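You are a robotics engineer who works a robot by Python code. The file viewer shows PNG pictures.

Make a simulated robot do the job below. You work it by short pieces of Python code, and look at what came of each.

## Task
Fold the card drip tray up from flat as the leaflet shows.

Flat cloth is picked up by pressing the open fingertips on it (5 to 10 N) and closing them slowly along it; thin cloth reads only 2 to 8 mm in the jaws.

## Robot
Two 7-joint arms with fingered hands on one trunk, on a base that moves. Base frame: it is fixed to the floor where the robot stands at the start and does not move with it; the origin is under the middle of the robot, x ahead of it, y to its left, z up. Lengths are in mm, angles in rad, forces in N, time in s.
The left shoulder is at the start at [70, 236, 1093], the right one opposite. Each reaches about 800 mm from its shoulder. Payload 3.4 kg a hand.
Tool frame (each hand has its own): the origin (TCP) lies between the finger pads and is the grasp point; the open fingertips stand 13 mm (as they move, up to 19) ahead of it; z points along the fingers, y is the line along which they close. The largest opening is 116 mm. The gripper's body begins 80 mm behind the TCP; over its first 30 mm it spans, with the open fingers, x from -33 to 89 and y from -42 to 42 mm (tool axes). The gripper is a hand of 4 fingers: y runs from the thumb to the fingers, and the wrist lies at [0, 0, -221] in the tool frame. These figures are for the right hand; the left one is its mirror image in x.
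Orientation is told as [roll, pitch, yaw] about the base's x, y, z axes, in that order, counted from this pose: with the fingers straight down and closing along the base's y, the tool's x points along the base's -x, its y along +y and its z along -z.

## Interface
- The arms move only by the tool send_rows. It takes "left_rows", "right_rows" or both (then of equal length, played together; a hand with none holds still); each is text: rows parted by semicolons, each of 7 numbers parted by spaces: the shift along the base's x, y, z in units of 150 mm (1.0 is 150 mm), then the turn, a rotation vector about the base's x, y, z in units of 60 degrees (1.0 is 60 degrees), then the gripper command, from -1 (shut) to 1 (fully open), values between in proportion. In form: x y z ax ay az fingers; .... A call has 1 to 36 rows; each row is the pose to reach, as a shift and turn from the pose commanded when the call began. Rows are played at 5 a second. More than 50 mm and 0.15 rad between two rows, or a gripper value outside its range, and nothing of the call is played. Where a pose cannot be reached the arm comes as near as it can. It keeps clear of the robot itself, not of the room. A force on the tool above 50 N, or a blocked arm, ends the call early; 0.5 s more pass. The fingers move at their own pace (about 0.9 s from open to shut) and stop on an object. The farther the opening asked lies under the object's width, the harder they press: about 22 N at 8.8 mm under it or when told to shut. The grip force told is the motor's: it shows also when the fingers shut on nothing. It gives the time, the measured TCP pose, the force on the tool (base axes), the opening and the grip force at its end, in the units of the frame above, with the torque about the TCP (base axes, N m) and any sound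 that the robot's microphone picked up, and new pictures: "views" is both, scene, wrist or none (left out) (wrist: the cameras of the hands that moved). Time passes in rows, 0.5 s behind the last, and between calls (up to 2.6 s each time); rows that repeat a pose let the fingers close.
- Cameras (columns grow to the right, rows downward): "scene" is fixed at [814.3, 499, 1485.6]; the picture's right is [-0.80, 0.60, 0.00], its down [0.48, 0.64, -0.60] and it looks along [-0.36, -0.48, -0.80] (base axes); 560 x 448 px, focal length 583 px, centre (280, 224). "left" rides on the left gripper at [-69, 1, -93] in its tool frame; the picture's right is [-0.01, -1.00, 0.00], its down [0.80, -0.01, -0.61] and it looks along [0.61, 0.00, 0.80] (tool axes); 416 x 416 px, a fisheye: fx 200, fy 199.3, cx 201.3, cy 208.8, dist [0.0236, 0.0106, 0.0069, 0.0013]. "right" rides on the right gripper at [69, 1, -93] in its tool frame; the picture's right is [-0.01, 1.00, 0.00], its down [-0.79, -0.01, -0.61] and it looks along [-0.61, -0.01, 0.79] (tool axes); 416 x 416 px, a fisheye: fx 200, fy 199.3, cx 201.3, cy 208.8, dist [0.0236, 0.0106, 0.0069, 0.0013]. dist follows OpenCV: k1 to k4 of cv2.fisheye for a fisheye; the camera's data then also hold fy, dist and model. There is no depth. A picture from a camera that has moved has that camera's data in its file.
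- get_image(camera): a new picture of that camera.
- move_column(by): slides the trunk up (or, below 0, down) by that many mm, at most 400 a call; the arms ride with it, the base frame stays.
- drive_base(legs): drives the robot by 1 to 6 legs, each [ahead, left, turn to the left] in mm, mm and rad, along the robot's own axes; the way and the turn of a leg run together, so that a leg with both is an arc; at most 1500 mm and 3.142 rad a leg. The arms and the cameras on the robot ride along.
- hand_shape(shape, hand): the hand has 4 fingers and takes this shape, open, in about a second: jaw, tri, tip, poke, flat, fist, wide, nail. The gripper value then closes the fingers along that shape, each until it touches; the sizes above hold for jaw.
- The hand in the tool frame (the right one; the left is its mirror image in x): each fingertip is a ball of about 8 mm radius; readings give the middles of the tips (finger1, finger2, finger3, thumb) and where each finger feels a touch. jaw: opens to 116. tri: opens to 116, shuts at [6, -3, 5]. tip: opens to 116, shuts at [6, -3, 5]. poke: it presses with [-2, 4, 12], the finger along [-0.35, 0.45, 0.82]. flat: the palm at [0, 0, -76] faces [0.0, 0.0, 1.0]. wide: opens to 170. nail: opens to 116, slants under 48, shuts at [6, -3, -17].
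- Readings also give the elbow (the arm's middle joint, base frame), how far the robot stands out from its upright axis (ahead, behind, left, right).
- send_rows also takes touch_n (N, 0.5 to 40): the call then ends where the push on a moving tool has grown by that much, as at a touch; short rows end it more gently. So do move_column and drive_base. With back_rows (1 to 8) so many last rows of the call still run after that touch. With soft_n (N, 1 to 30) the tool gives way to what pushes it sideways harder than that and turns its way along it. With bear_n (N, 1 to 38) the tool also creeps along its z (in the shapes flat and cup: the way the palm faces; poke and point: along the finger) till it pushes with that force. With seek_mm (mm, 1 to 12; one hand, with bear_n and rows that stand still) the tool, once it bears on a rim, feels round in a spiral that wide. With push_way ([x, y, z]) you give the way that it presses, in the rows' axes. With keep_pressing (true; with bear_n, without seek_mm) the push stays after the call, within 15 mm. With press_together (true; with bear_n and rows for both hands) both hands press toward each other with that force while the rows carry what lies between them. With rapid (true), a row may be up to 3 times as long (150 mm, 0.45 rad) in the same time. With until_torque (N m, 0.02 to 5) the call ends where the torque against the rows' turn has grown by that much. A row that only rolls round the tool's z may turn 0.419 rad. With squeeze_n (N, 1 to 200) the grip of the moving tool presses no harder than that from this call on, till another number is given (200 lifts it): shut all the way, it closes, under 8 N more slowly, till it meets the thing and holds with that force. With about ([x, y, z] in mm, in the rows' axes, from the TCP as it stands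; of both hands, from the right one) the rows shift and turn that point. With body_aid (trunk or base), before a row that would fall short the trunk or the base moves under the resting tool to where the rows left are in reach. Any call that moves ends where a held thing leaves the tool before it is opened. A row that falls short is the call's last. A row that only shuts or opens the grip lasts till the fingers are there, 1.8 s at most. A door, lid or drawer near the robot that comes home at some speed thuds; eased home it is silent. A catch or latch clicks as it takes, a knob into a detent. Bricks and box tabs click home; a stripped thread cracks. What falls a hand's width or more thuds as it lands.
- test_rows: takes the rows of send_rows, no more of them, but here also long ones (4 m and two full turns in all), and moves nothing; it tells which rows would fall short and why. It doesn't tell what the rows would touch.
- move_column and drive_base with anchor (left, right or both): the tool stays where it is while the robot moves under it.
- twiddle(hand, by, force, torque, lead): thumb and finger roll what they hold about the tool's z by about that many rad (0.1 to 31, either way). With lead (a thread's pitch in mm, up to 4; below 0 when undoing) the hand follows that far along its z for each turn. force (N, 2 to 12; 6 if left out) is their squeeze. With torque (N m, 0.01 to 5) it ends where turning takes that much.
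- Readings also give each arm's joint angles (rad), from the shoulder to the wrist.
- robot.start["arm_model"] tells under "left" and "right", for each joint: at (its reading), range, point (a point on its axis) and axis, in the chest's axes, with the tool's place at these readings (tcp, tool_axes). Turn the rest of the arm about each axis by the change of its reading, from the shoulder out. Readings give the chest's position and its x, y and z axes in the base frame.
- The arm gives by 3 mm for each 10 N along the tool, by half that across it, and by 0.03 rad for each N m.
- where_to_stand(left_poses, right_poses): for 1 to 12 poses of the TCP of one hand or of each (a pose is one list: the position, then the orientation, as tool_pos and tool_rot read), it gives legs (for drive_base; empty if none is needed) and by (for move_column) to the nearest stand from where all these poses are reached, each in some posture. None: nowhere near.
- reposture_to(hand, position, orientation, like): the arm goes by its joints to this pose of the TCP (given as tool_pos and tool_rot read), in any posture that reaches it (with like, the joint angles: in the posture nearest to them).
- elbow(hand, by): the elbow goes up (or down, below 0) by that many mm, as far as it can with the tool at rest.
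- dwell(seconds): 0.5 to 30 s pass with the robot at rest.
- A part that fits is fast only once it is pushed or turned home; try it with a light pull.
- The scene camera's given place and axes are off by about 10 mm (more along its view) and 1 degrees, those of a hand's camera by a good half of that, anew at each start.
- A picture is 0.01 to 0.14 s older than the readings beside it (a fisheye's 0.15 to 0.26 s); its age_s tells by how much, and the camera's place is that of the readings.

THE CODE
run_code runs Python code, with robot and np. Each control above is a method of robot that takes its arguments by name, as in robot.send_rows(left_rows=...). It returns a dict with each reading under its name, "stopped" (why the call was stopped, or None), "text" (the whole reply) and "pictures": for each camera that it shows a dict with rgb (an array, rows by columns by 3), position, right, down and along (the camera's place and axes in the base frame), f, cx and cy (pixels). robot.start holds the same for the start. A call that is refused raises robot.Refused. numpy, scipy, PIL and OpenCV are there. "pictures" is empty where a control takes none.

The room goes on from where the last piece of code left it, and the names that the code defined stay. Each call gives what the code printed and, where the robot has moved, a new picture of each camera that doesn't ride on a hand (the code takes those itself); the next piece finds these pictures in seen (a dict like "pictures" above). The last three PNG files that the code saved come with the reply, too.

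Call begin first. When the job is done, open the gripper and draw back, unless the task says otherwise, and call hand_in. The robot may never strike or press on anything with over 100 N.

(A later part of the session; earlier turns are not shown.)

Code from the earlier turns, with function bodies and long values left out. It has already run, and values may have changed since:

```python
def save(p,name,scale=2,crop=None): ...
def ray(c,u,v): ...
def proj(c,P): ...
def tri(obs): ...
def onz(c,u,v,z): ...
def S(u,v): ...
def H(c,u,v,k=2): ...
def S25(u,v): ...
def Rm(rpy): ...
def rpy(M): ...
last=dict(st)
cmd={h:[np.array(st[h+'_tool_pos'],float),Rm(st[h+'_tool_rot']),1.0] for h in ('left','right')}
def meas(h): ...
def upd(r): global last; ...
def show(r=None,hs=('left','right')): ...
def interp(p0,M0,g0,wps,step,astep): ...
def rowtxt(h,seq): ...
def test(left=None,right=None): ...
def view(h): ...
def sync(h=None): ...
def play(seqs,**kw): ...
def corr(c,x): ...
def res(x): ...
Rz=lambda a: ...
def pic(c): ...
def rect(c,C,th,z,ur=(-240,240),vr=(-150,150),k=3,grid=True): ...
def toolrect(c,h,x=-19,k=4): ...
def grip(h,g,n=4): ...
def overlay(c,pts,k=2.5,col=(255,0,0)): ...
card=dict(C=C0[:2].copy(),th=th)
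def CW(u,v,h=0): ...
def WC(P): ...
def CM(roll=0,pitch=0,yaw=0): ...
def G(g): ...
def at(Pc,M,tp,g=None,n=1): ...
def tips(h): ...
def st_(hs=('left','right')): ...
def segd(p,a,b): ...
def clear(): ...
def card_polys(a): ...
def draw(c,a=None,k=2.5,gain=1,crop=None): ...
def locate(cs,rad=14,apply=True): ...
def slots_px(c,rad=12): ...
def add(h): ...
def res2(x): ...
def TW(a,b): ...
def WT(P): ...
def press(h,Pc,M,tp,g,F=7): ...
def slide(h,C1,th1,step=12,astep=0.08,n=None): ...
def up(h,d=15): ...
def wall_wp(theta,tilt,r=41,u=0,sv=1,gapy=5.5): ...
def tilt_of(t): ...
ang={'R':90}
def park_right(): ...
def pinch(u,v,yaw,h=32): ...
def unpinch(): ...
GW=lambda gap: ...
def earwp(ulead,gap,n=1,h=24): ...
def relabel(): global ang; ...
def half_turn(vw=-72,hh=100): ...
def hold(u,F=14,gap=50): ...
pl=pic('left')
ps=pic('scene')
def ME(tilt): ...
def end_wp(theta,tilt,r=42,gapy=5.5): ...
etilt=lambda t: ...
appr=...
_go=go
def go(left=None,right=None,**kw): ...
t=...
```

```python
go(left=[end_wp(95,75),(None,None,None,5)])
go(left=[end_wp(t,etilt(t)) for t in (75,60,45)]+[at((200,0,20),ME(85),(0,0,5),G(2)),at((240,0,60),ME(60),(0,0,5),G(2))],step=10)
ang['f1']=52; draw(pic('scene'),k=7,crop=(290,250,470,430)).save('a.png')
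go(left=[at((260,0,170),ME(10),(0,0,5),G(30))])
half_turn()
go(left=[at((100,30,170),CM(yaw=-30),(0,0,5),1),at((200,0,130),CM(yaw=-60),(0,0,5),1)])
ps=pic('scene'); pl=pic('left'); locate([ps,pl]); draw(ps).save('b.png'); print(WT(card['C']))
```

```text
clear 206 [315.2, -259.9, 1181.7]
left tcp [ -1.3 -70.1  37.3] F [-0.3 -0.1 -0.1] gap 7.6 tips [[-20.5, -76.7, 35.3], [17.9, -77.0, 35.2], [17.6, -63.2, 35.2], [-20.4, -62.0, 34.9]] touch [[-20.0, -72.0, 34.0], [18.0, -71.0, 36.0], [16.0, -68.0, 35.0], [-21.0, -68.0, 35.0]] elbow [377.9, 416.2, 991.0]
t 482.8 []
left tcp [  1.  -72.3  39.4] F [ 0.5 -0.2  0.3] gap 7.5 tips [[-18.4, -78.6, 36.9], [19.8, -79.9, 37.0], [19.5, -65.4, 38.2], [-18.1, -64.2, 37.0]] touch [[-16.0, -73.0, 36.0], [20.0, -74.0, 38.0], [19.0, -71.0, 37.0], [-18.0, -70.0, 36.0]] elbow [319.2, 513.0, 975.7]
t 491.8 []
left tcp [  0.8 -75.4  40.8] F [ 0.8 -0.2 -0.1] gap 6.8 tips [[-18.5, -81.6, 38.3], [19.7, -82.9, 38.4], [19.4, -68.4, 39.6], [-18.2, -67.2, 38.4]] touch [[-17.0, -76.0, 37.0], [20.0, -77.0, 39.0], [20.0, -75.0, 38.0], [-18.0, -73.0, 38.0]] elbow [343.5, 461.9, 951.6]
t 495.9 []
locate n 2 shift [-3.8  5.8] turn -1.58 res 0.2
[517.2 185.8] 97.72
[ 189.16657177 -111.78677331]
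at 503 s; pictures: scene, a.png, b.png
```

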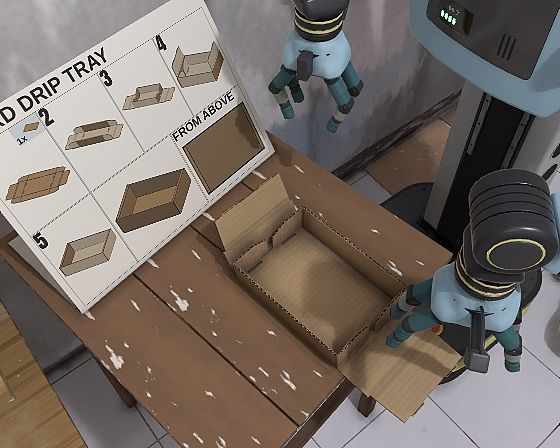

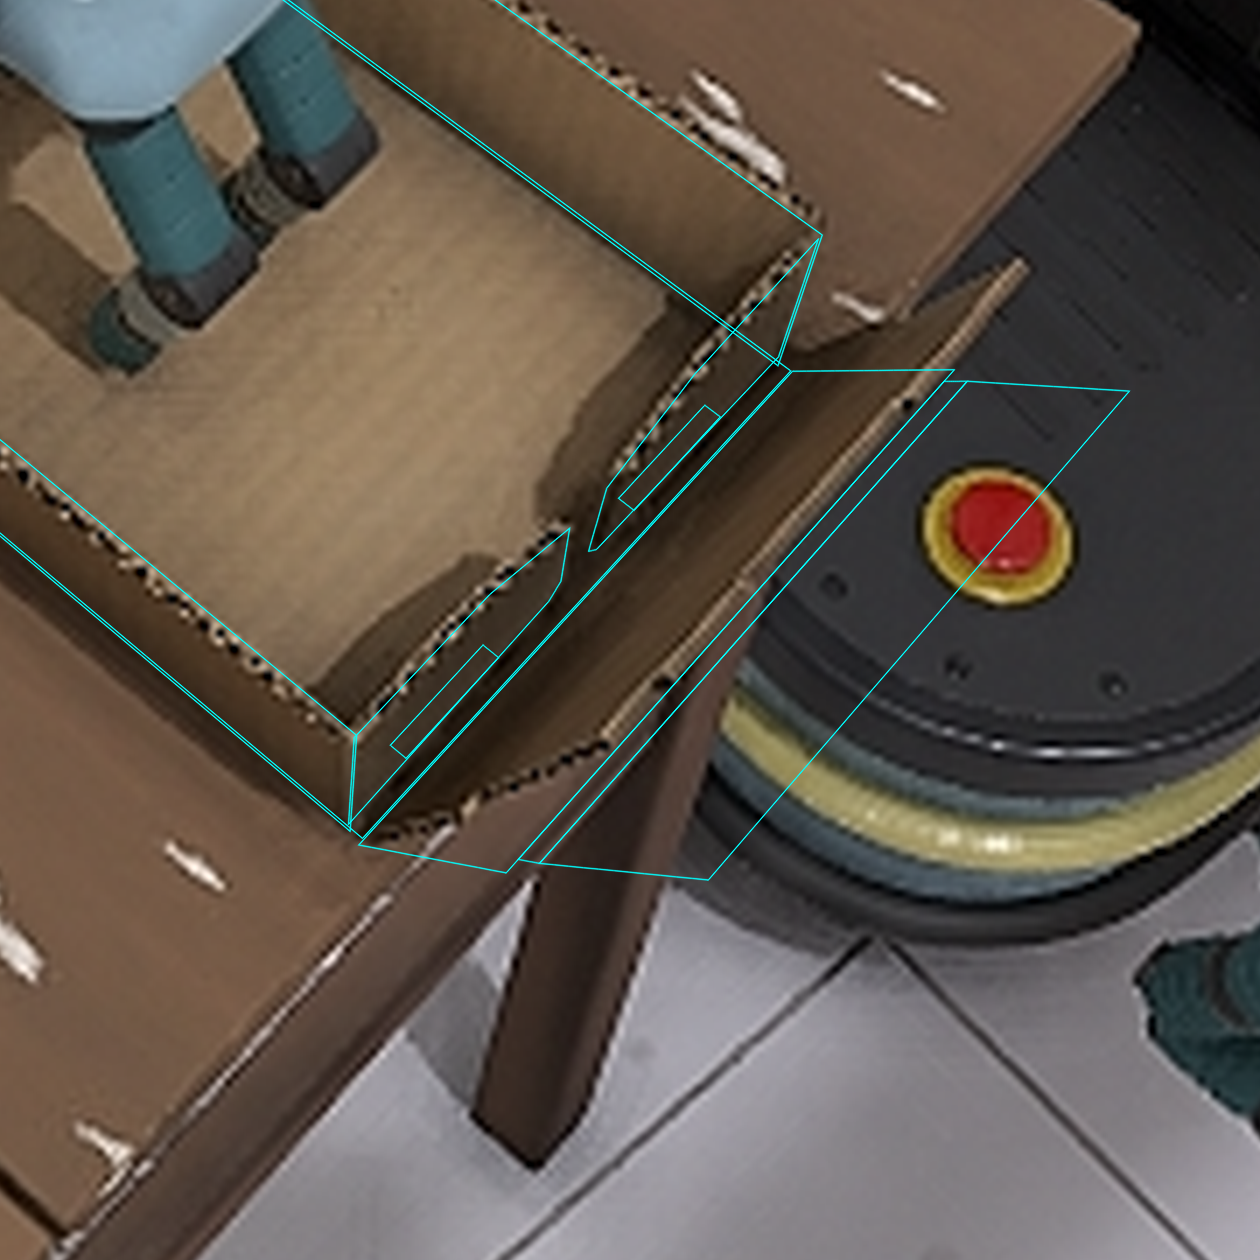

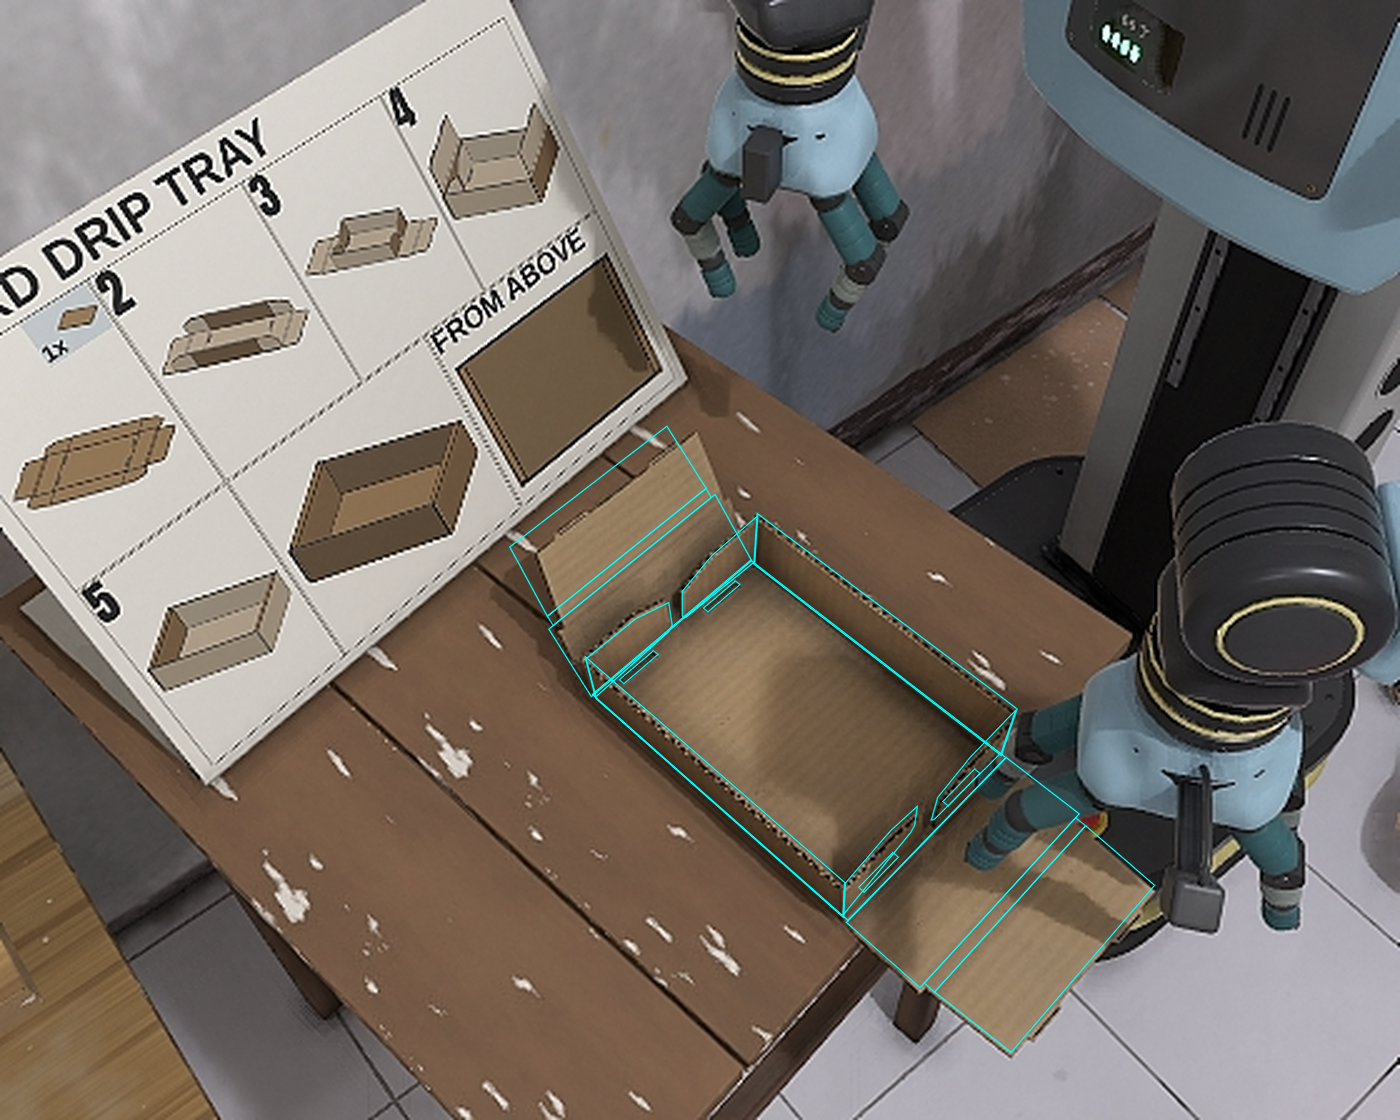

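```python
ang.update(n1=66,Rf=90,Lf=90,L=88,R=88)
go(left=[at((90,0,150),CM(yaw=0),(0,0,5),1),(None,None,None,3)]); pl=pic('left'); draw(pl,k=4,crop=(90,80,320,330)).save('a.png')
go(left=[at((260,0,130),ME(10),(0,0,5),G(2))])
hold(-32)
ps=pic('scene'); pr=pic('right'); draw(ps,k=5,crop=(200,160,470,430)).save('b.png'); draw(pr,gain=1.4).save('c.png')
```

```text
pressed h 2.9 F 14.3
right tcp [-32.4  -1.1  12.5] F [ 0.6 -0.4 14.3] gap 50.6 tips [[0.5, 18.0, 8.0], [0.4, -20.8, 7.3], [-65.7, -19.7, 8.3], [-64.7, 16.4, 9.0]] touch [[4.0, 18.0, -1.0], [4.0, -21.0, -2.0], [-69.0, -20.0, -1.0], [-69.0, 20.0, 0.0]] elbow [387.5, -91.6, 1074.7]
t 517.4 []
clear 202 182 163
at 517 s; pictures: scene, a.png, b.png, c.png
```

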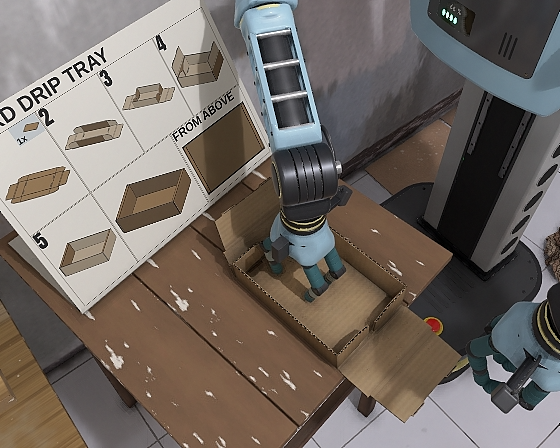

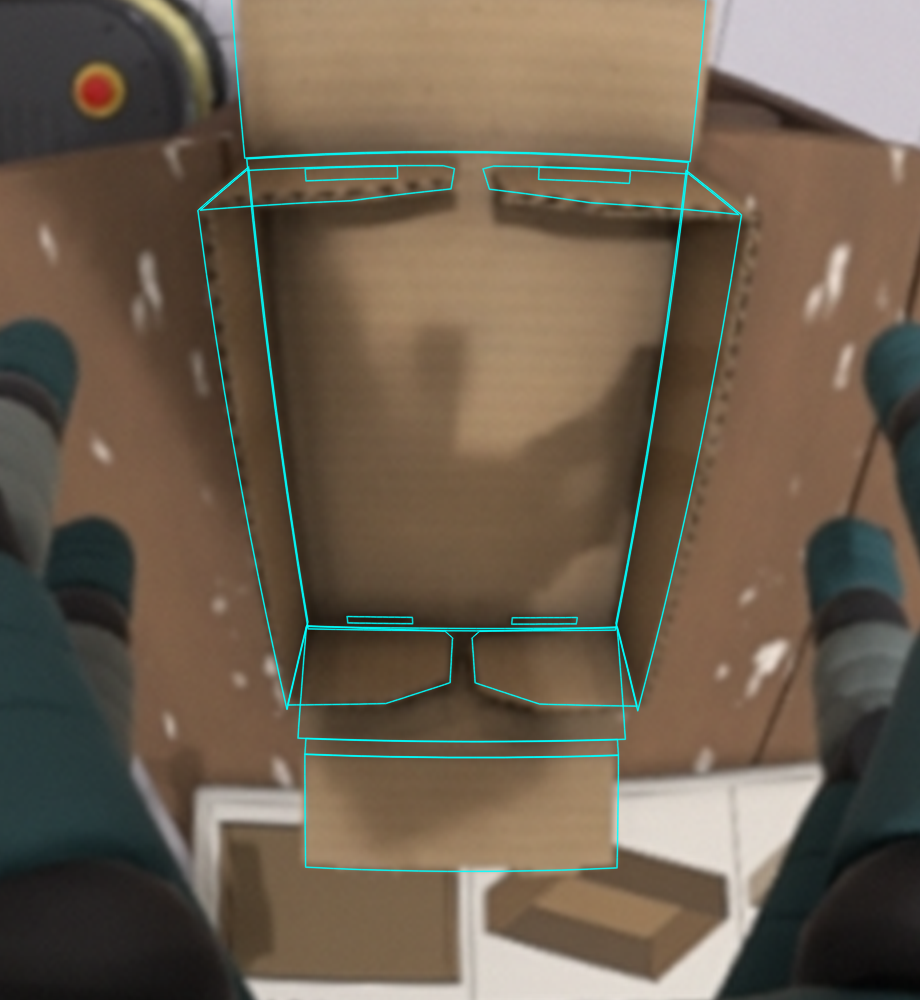

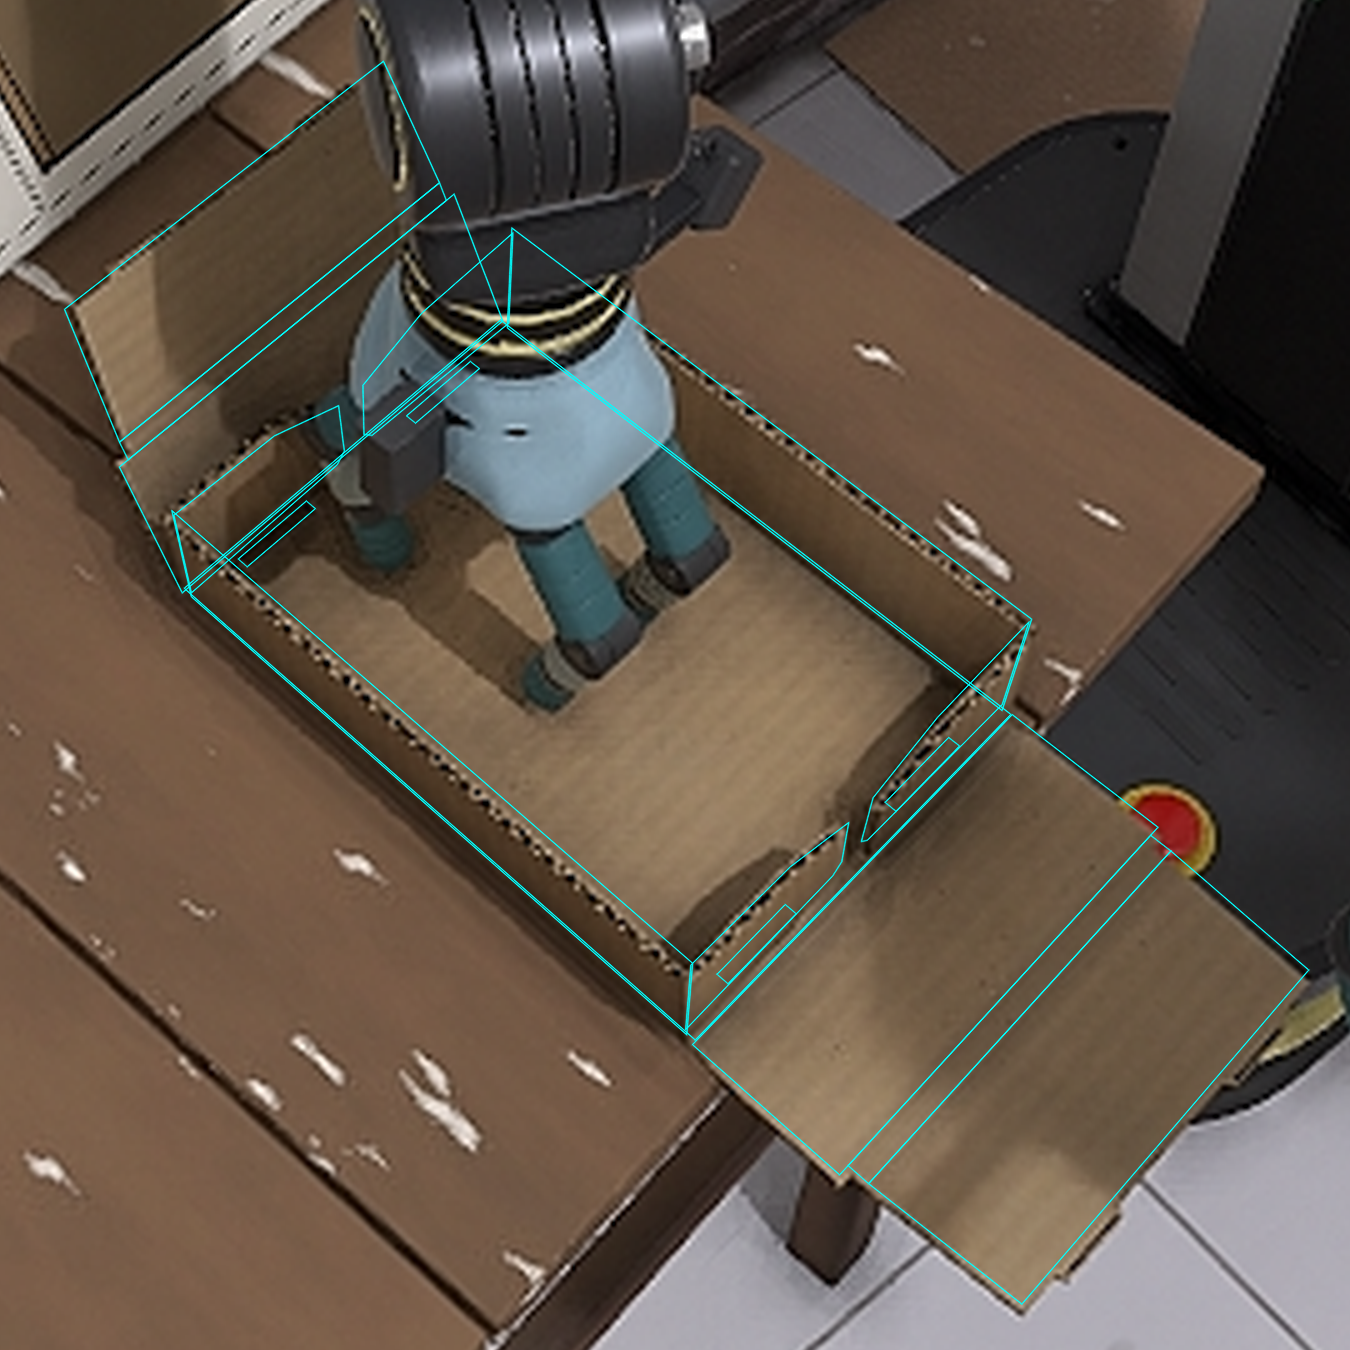

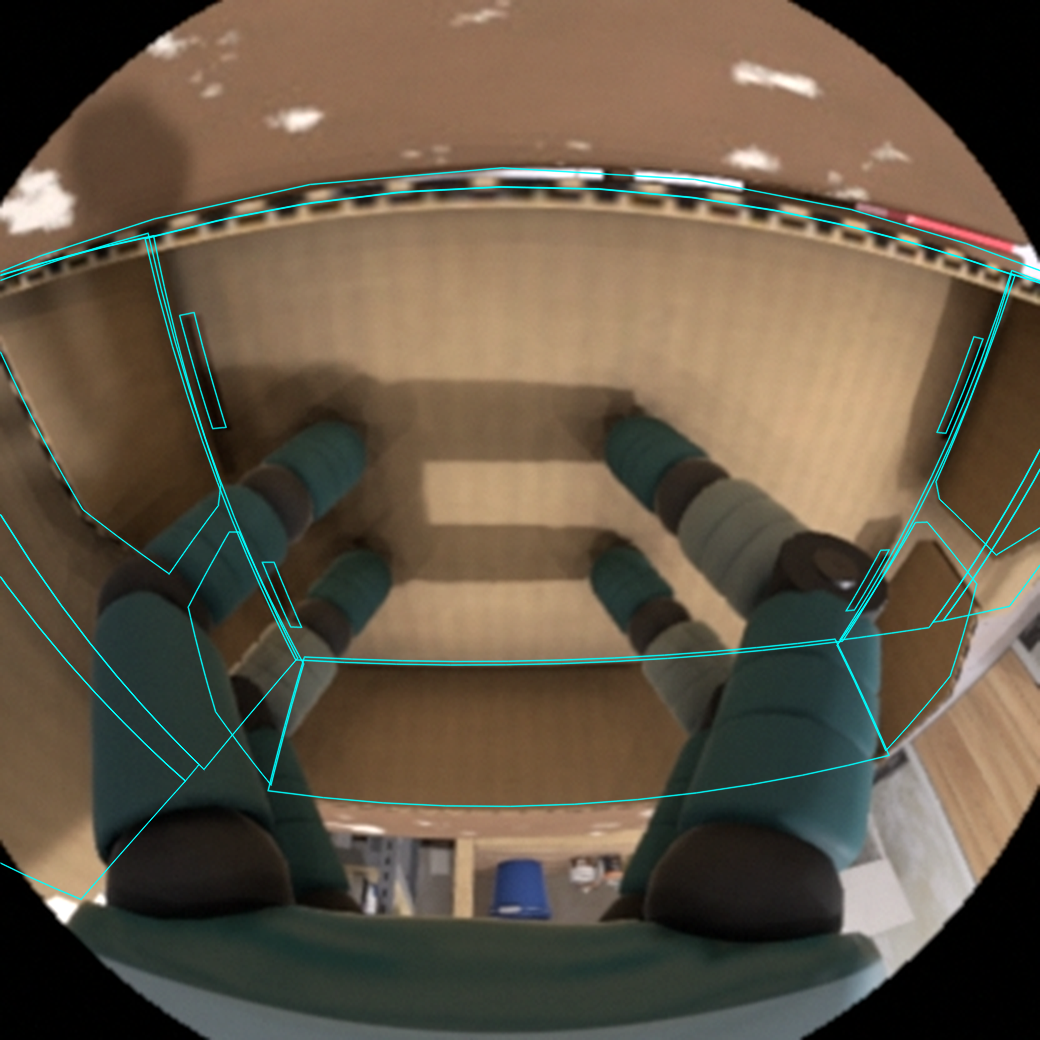

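```python
card['C']=CW(0.7,-2)[:2]; card['th']+=np.radians(0.5)
etilt=lambda t: float(np.interp(t,[-30,0,45,90],[95,95,88,75]))
appr=[at((255,0,70),ME(45),(0,0,5),G(2)),at((250,0,-25),ME(75),(0,0,5),G(2)),at((200,0,-62),ME(85),(0,0,5),G(2)),at((146,0,-58),ME(95),(0,0,5),G(2))]
tt=test(left=appr+[end_wp(t,etilt(t)) for t in (-30,0,45,90)]); print(tt)
assert 'every row' in tt
go(left=appr)
go(left=[end_wp(t,etilt(t)) for t in (-30,0,20,40,60,75,85)]+[(None,None,None,2)],step=5); st_(['left'])
for t in [89,92,94,96,98]:
    go(left=[end_wp(t,75),(None,None,None,3)],step=5); print(t,end=' '); st_(['left'])
    if (Rz(-card['th'])@last['left_contact_force'])[0]>4.8: break
ang['f1']=91; draw(pic('scene'),k=7,crop=(290,250,470,430)).save('b.png')
```

```text
every row is in reach
left fingertips at the last pose, as now bent (base frame): [[519.0, 303.0, 756.0], [482.0, 298.0, 756.0], [482.0, 296.0, 766.0], [519.0, 302.0, 767.0]]
left tcp [123.4   2.5  38.9] F [ 1.3 -0.5 -0.7] gap 0.0 tips [[120.1, -16.6, 33.3], [120.1, 21.2, 31.4], [117.7, 21.3, 42.4], [118.6, -16.4, 43.9]] touch None elbow [215.7, 585.2, 965.9]
t 527.5 []
89 left tcp [120.7   2.2  40.2] F [ 2.1 -0.8 -0.5] gap 0.0 tips [[117.5, -16.9, 34.5], [117.6, 20.9, 32.6], [114.9, 21.0, 43.5], [115.7, -16.7, 45.1]] touch None elbow [211.1, 586.1, 966.0]
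t 528.6 []
92 left tcp [119.7   3.   43.4] F [ 3.8 -1.3 -1.7] gap 0.0 tips [[116.5, -16.1, 37.7], [116.6, 21.7, 35.8], [114.5, 21.8, 45.5], [114.7, -15.9, 48.3]] touch None elbow [211.1, 586.1, 966.0]
t 530.0 []
94 left tcp [117.2   2.7  42.9] F [3.8 0.2 0.5] gap 0.0 tips [[114.0, -16.4, 37.2], [114.1, 21.4, 35.3], [112.7, 21.5, 44.9], [112.2, -16.2, 47.8]] touch None elbow [212.5, 584.6, 967.9]
t 531.5 []
96 left tcp [116.2   2.7  44.3] F [ 6.1  0.8 -1.2] gap 0.0 tips [[113.0, -16.4, 38.6], [113.1, 21.4, 36.7], [111.7, 21.5, 46.3], [111.2, -16.2, 49.2]] touch None elbow [212.5, 584.6, 967.9]
t 532.6 []
at 533 s; pictures: scene, b.png
```

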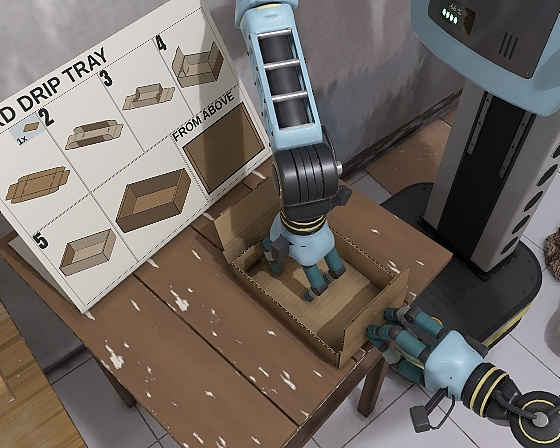

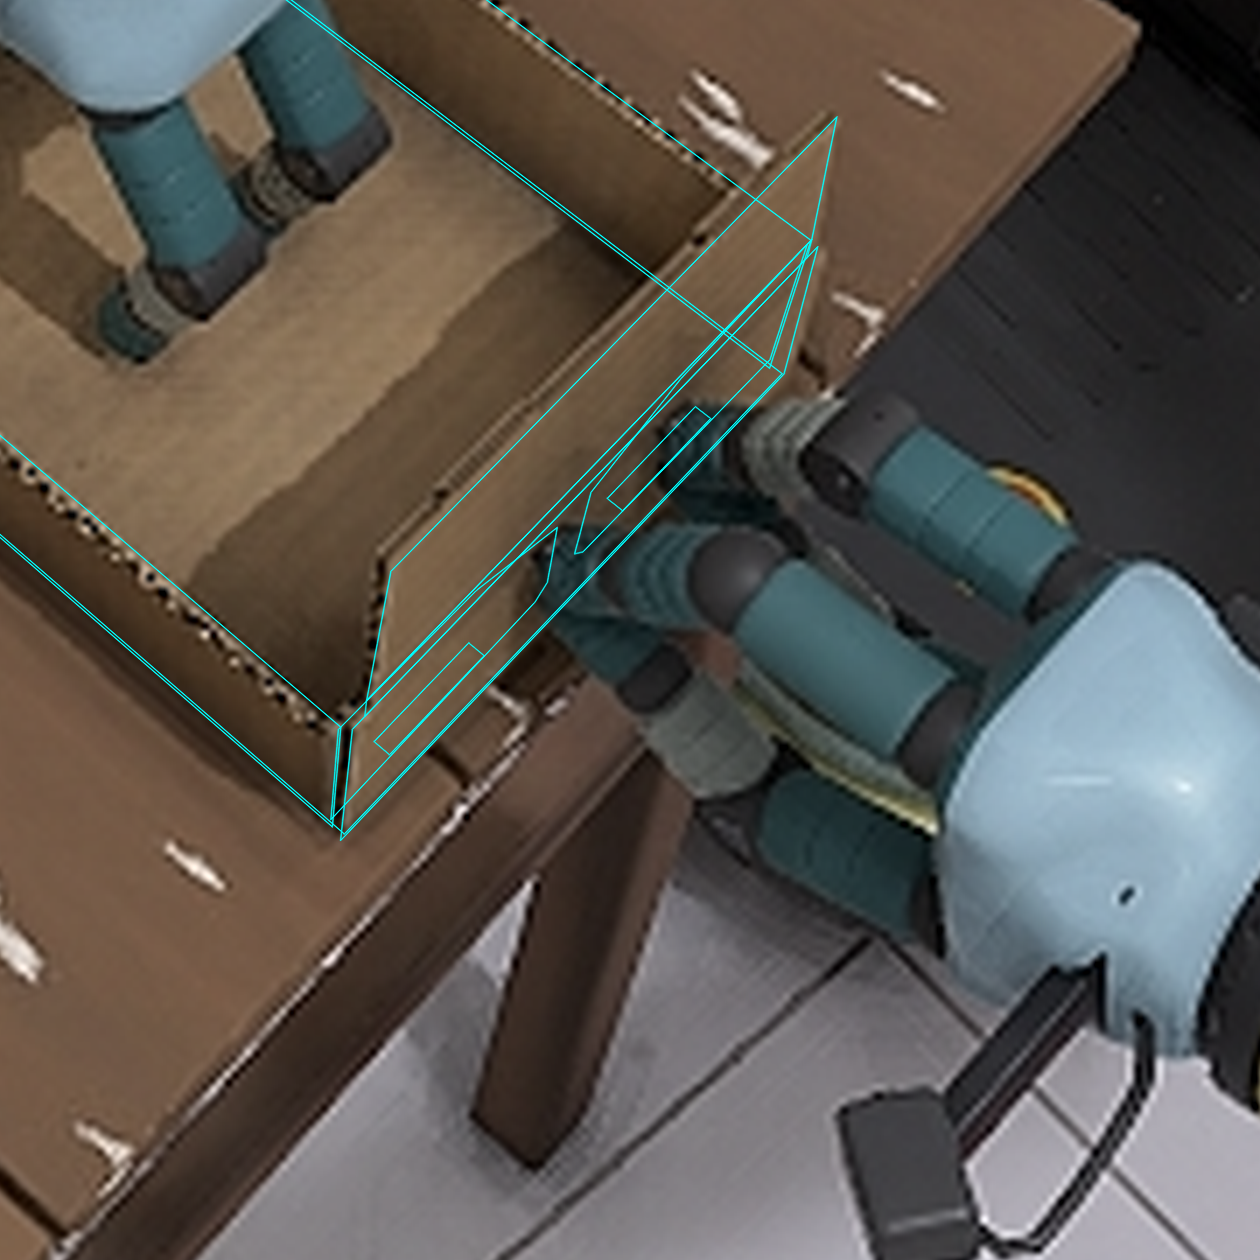

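```python
def Ipos(gam,r=33):
    g=np.radians(gam); b=np.radians(np.interp(gam,[0,90,135,160],[0,55,80,90]))
    C=np.array([103-7*np.sin(b),50.5+7*np.cos(b)])
    return C+r*np.array([-np.sin(g),np.cos(g)])+9.5*np.array([np.cos(g),np.sin(g)])
def IO(I,O,n=1):
    I=np.array(I,float);O=np.array(O,float); d=O-I; D=np.linalg.norm(d); tilt=np.degrees(np.arctan2(-d[1],d[0])); m=(I+O)/2
    return at((m[0],0,m[1]),ME(tilt),(0,0,5),G(D-16),n)
def roll_wp(gam,uO=113.5,n=1):
    I=Ipos(gam)
    if gam<=110:
        t=min(np.radians(80),np.arccos(np.clip((uO-I[0])/57,-1,1))); O=I+57*np.array([np.cos(t),-np.sin(t)])
    else: O=[uO,np.interp(gam,[110,135,150,165,180],[26,25,24,21,19])]
    return IO(I,O,n)
def setroll(gam):
    b=float(np.interp(gam,[0,90,135,160],[0,55,80,90])); ang.update(f1=90,f2=b,f3=gam-b)
pre=IO((168,86),(178,30))
tt=test(left=[pre]+[roll_wp(g) for g in (0,30,60,90,110,135,160,180)]); print(tt); assert 'every row' in tt
go(left=[end_wp(75,78),end_wp(55,80),at((175,0,45),ME(80),(0,0,5),G(2))],step=8)
go(left=[pre,(None,None,None,4)],squeeze_n=30)
go(left=[roll_wp(0),(None,None,None,2)],step=6); st_(['left'])
for g in [15,30,45,60,75,90]:
    go(left=[roll_wp(g),(None,None,None,2)],step=4,astep=0.07); print(g,end=' '); st_(['left'])
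st_(['right'])
setroll(90); draw(pic('left')).save('a.png'); draw(pic('scene'),k=7,crop=(290,250,470,430)).save('b.png'); draw(pic('right'),gain=1.4).save('c.png')
```

```text
every row is in reach
left fingertips at the last pose, as now bent (base frame): [[521.0, 292.0, 741.0], [483.0, 287.0, 741.0], [485.0, 278.0, 741.0], [522.0, 281.0, 741.0]]
left tcp [121.8   3.1  64.4] F [ 0.6 -1.   0.5] gap 40.6 tips [[122.0, -15.8, 36.6], [121.3, 22.6, 36.1], [112.5, 21.8, 91.3], [111.4, -15.6, 92.1]] touch [None, None, [103.0, 27.0, 93.0], None] elbow [208.1, 589.7, 973.2]
t 539.4 []
15 left tcp [112.4   3.4  65.6] F [ 2.2  0.1 -0.2] gap 40.5 tips [[113.0, -15.7, 37.9], [112.3, 22.7, 37.2], [101.6, 23.0, 92.6], [101.5, -15.2, 93.2]] touch [None, None, [93.0, 25.0, 93.0], None] elbow [209.0, 587.3, 971.5]
t 541.2 []
30 left tcp [108.3   3.5  67.1] F [1.7 0.1 1.1] gap 41.5 tips [[114.1, -15.4, 39.9], [113.5, 23.0, 39.3], [92.8, 23.0, 91.7], [92.5, -15.2, 92.1]] touch [None, None, [84.0, 24.0, 90.0], [84.0, -14.0, 91.0]] elbow [207.5, 591.6, 986.7]
t 542.8 []
45 left tcp [101.2   2.4  66.9] F [ 2.3 -0.3  2.2] gap 40.9 tips [[111.9, -16.6, 41.2], [111.4, 21.9, 40.4], [81.0, 21.2, 88.5], [81.9, -16.1, 87.5]] touch [None, None, [73.0, 23.0, 86.0], None] elbow [211.9, 594.7, 998.8]
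t 544.5 []
60 left tcp [97.   2.4 64.5] F [ 1.8 -0.6  1.4] gap 41.0 tips [[112.1, -16.6, 41.2], [111.6, 21.8, 40.3], [75.1, 20.9, 82.3], [73.2, -16.9, 82.1]] touch [None, None, [66.0, 23.0, 79.0], None] elbow [223.5, 590.5, 1005.1]
t 546.2 []
75 left tcp [91.7  1.6 60.8] F [ 1.3 -0.1  2.5] gap 41.8 tips [[110.4, -17.4, 40.2], [110.2, 21.0, 39.3], [66.3, 20.6, 75.3], [65.5, -16.2, 75.4]] touch [None, None, [59.0, 22.0, 69.0], [59.0, -17.0, 70.0]] elbow [237.2, 583.9, 1016.8]
t 547.3 []
90 left tcp [89.   4.3 54.8] F [-0.5 -0.2  1.7] gap 41.4 tips [[110.4, -14.7, 36.9], [110.3, 23.7, 36.0], [62.7, 22.6, 65.7], [62.1, -14.2, 65.6]] touch [None, None, [60.0, 22.0, 58.0], [58.0, -16.0, 58.0]] elbow [259.0, 575.9, 1018.3]
t 548.7 []
right tcp [-32.7   2.9  13.2] F [ 1.   0.3 13.9] gap 50.1 tips [[0.6, 21.2, 8.4], [0.9, -17.0, 8.6], [-66.0, -15.1, 8.1], [-66.0, 22.2, 8.4]] touch [[4.0, 21.0, 1.0], [3.0, -16.0, -0.0], [-69.0, -15.0, -0.0], [-69.0, 22.0, 0.0]] elbow [384.4, -91.4, 1079.5]
t 548.7 []
at 549 s; pictures: scene, a.png, b.png, c.png
```

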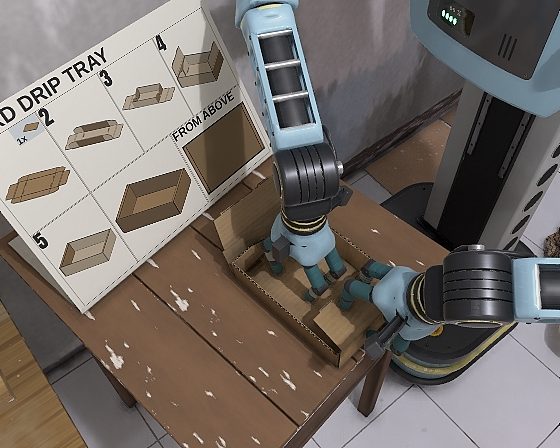

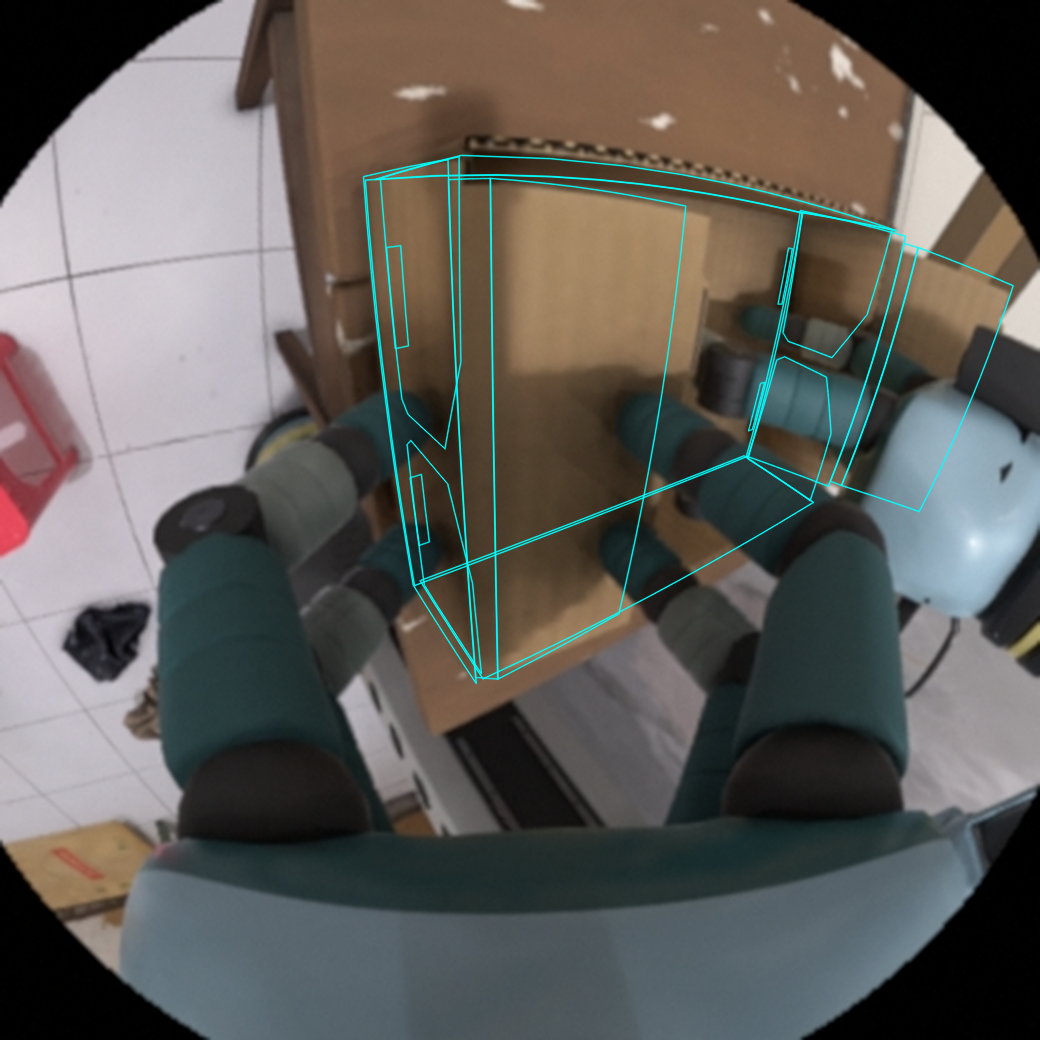

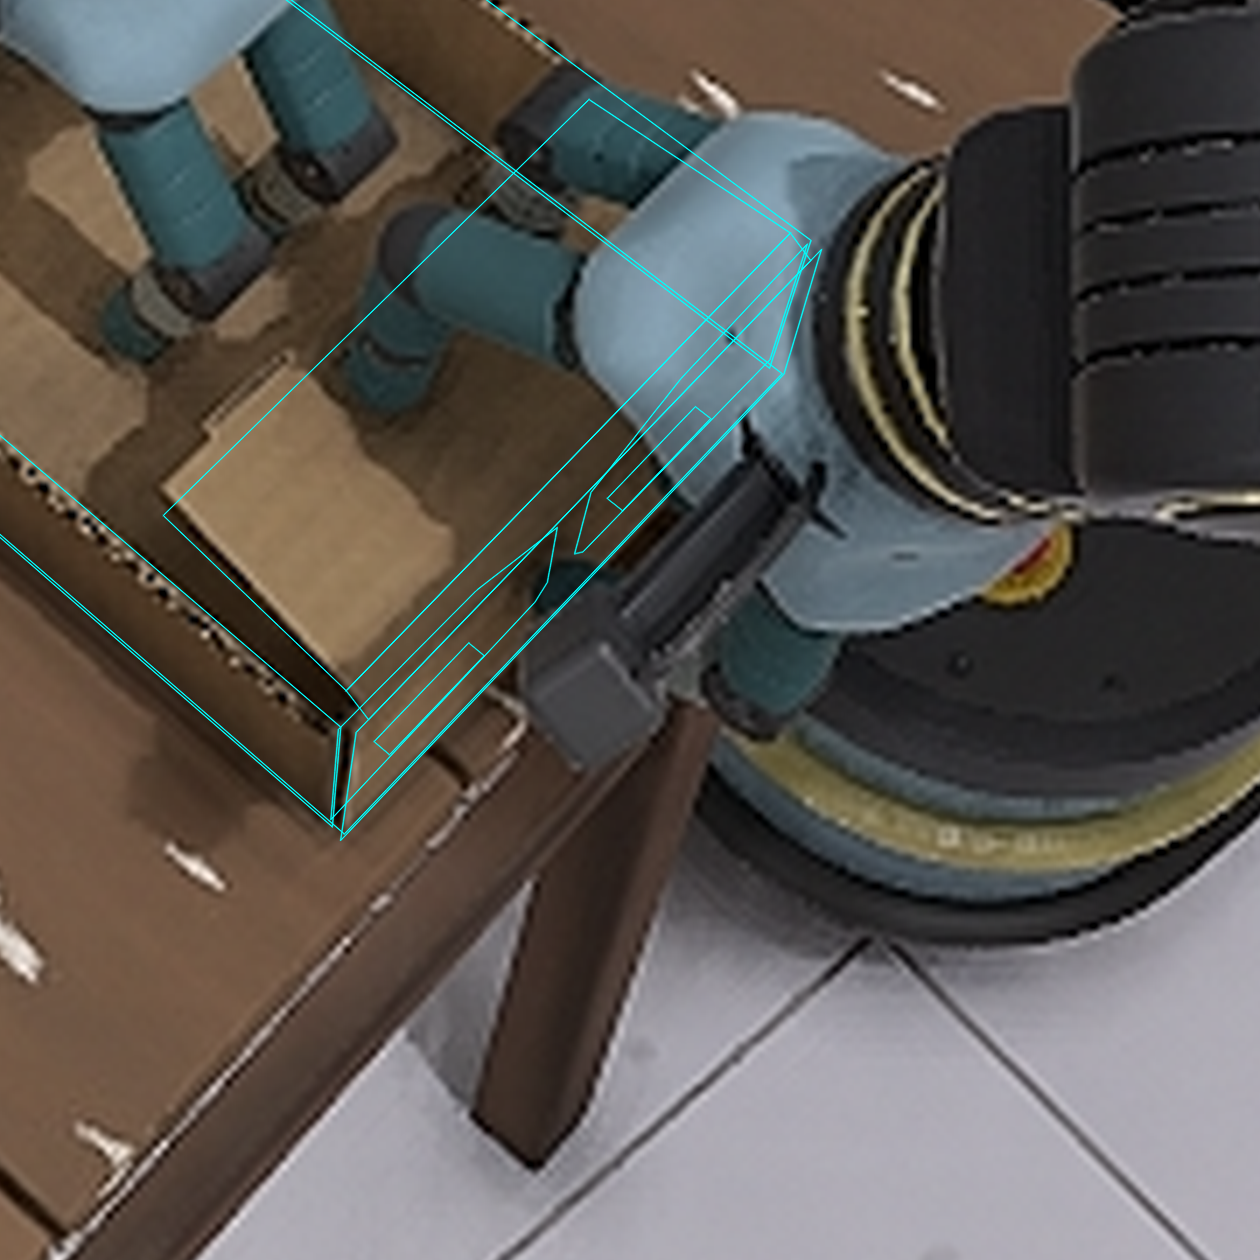

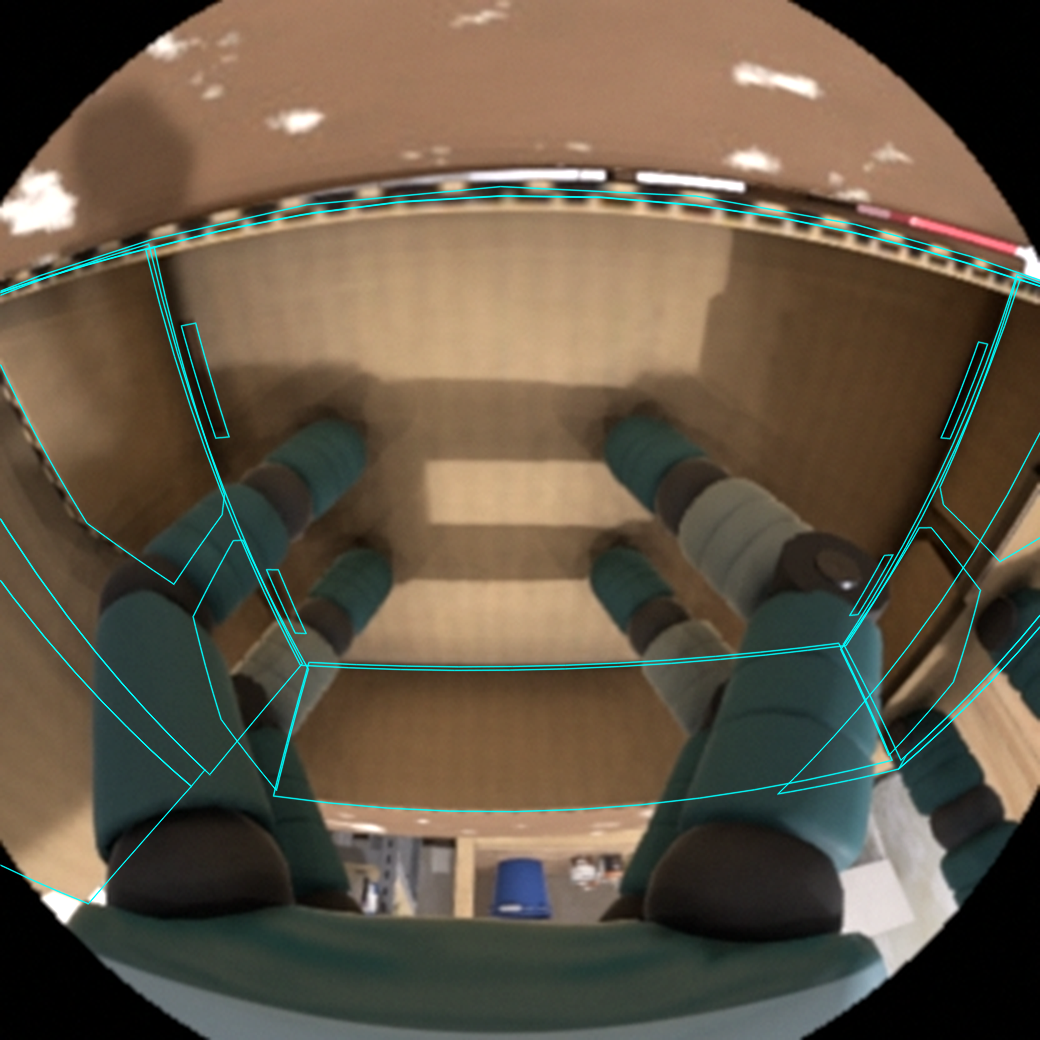

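```python
for g in [100,110,125,138,150]:
    go(left=[roll_wp(g,uO=114.5),(None,None,None,3)],step=4,astep=0.07); print(g,end=' '); st_(['left'])
setroll(150); draw(pic('left'),gain=1.2).save('a.png'); save(pic('left'),'b.png',2.5); draw(pic('right'),gain=1.6).save('c.png')
```

```text
100 left tcp [89.9  2.3 52.7] F [-0.5  0.4  3. ] gap 39.1 tips [[112.8, -16.7, 37.0], [112.7, 21.7, 35.9], [61.2, 21.7, 59.8], [62.5, -15.7, 60.0]] touch [None, None, [62.0, 21.0, 53.0], [59.0, -17.0, 52.0]] elbow [267.3, 568.5, 1023.3]
t 550.4 []
110 left tcp [90.7  2.9 45.1] F [ 0.1 -0.9  2.1] gap 40.6 tips [[113.8, -16.2, 29.8], [113.9, 22.2, 28.8], [61.9, 22.4, 51.7], [63.7, -16.0, 52.0]] touch [None, None, [64.0, 22.0, 45.0], [64.0, -15.0, 46.0]] elbow [270.8, 565.7, 1018.1]
t 551.8 []
125 left tcp [89.4  2.8 39.7] F [-0.7 -0.3  2.4] gap 35.8 tips [[111.0, -16.6, 29.0], [111.3, 21.8, 28.3], [63.4, 22.3, 43.2], [64.7, -15.1, 42.7]] touch [None, None, [67.0, 22.0, 37.0], [68.0, -15.0, 37.0]] elbow [286.8, 554.5, 1024.9]
t 553.4 []
138 left tcp [90.7  2.2 35.5] F [-0.3  0.3  3.2] gap 32.9 tips [[111.6, -16.6, 27.8], [111.6, 21.3, 27.4], [68.3, 21.2, 36.0], [65.8, -16.2, 36.1]] touch [None, None, [71.0, 22.0, 31.0], [71.0, -16.0, 30.0]] elbow [300.4, 540.7, 1030.1]
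t 554.9 []
150 left tcp [91.6  2.7 31.4] F [-0.8  1.1  4.7] gap 28.3 tips [[110.4, -16.3, 26.3], [109.9, 21.2, 25.9], [71.1, 22.0, 28.6], [71.0, -15.5, 28.2]] touch [[102.0, -16.0, 27.0], [103.0, 22.0, 27.0], [75.0, 21.0, 26.0], [77.0, -15.0, 25.0]] elbow [313.7, 529.1, 1032.0]
t 556.5 []
at 557 s; pictures: scene, a.png, b.png, c.png
```

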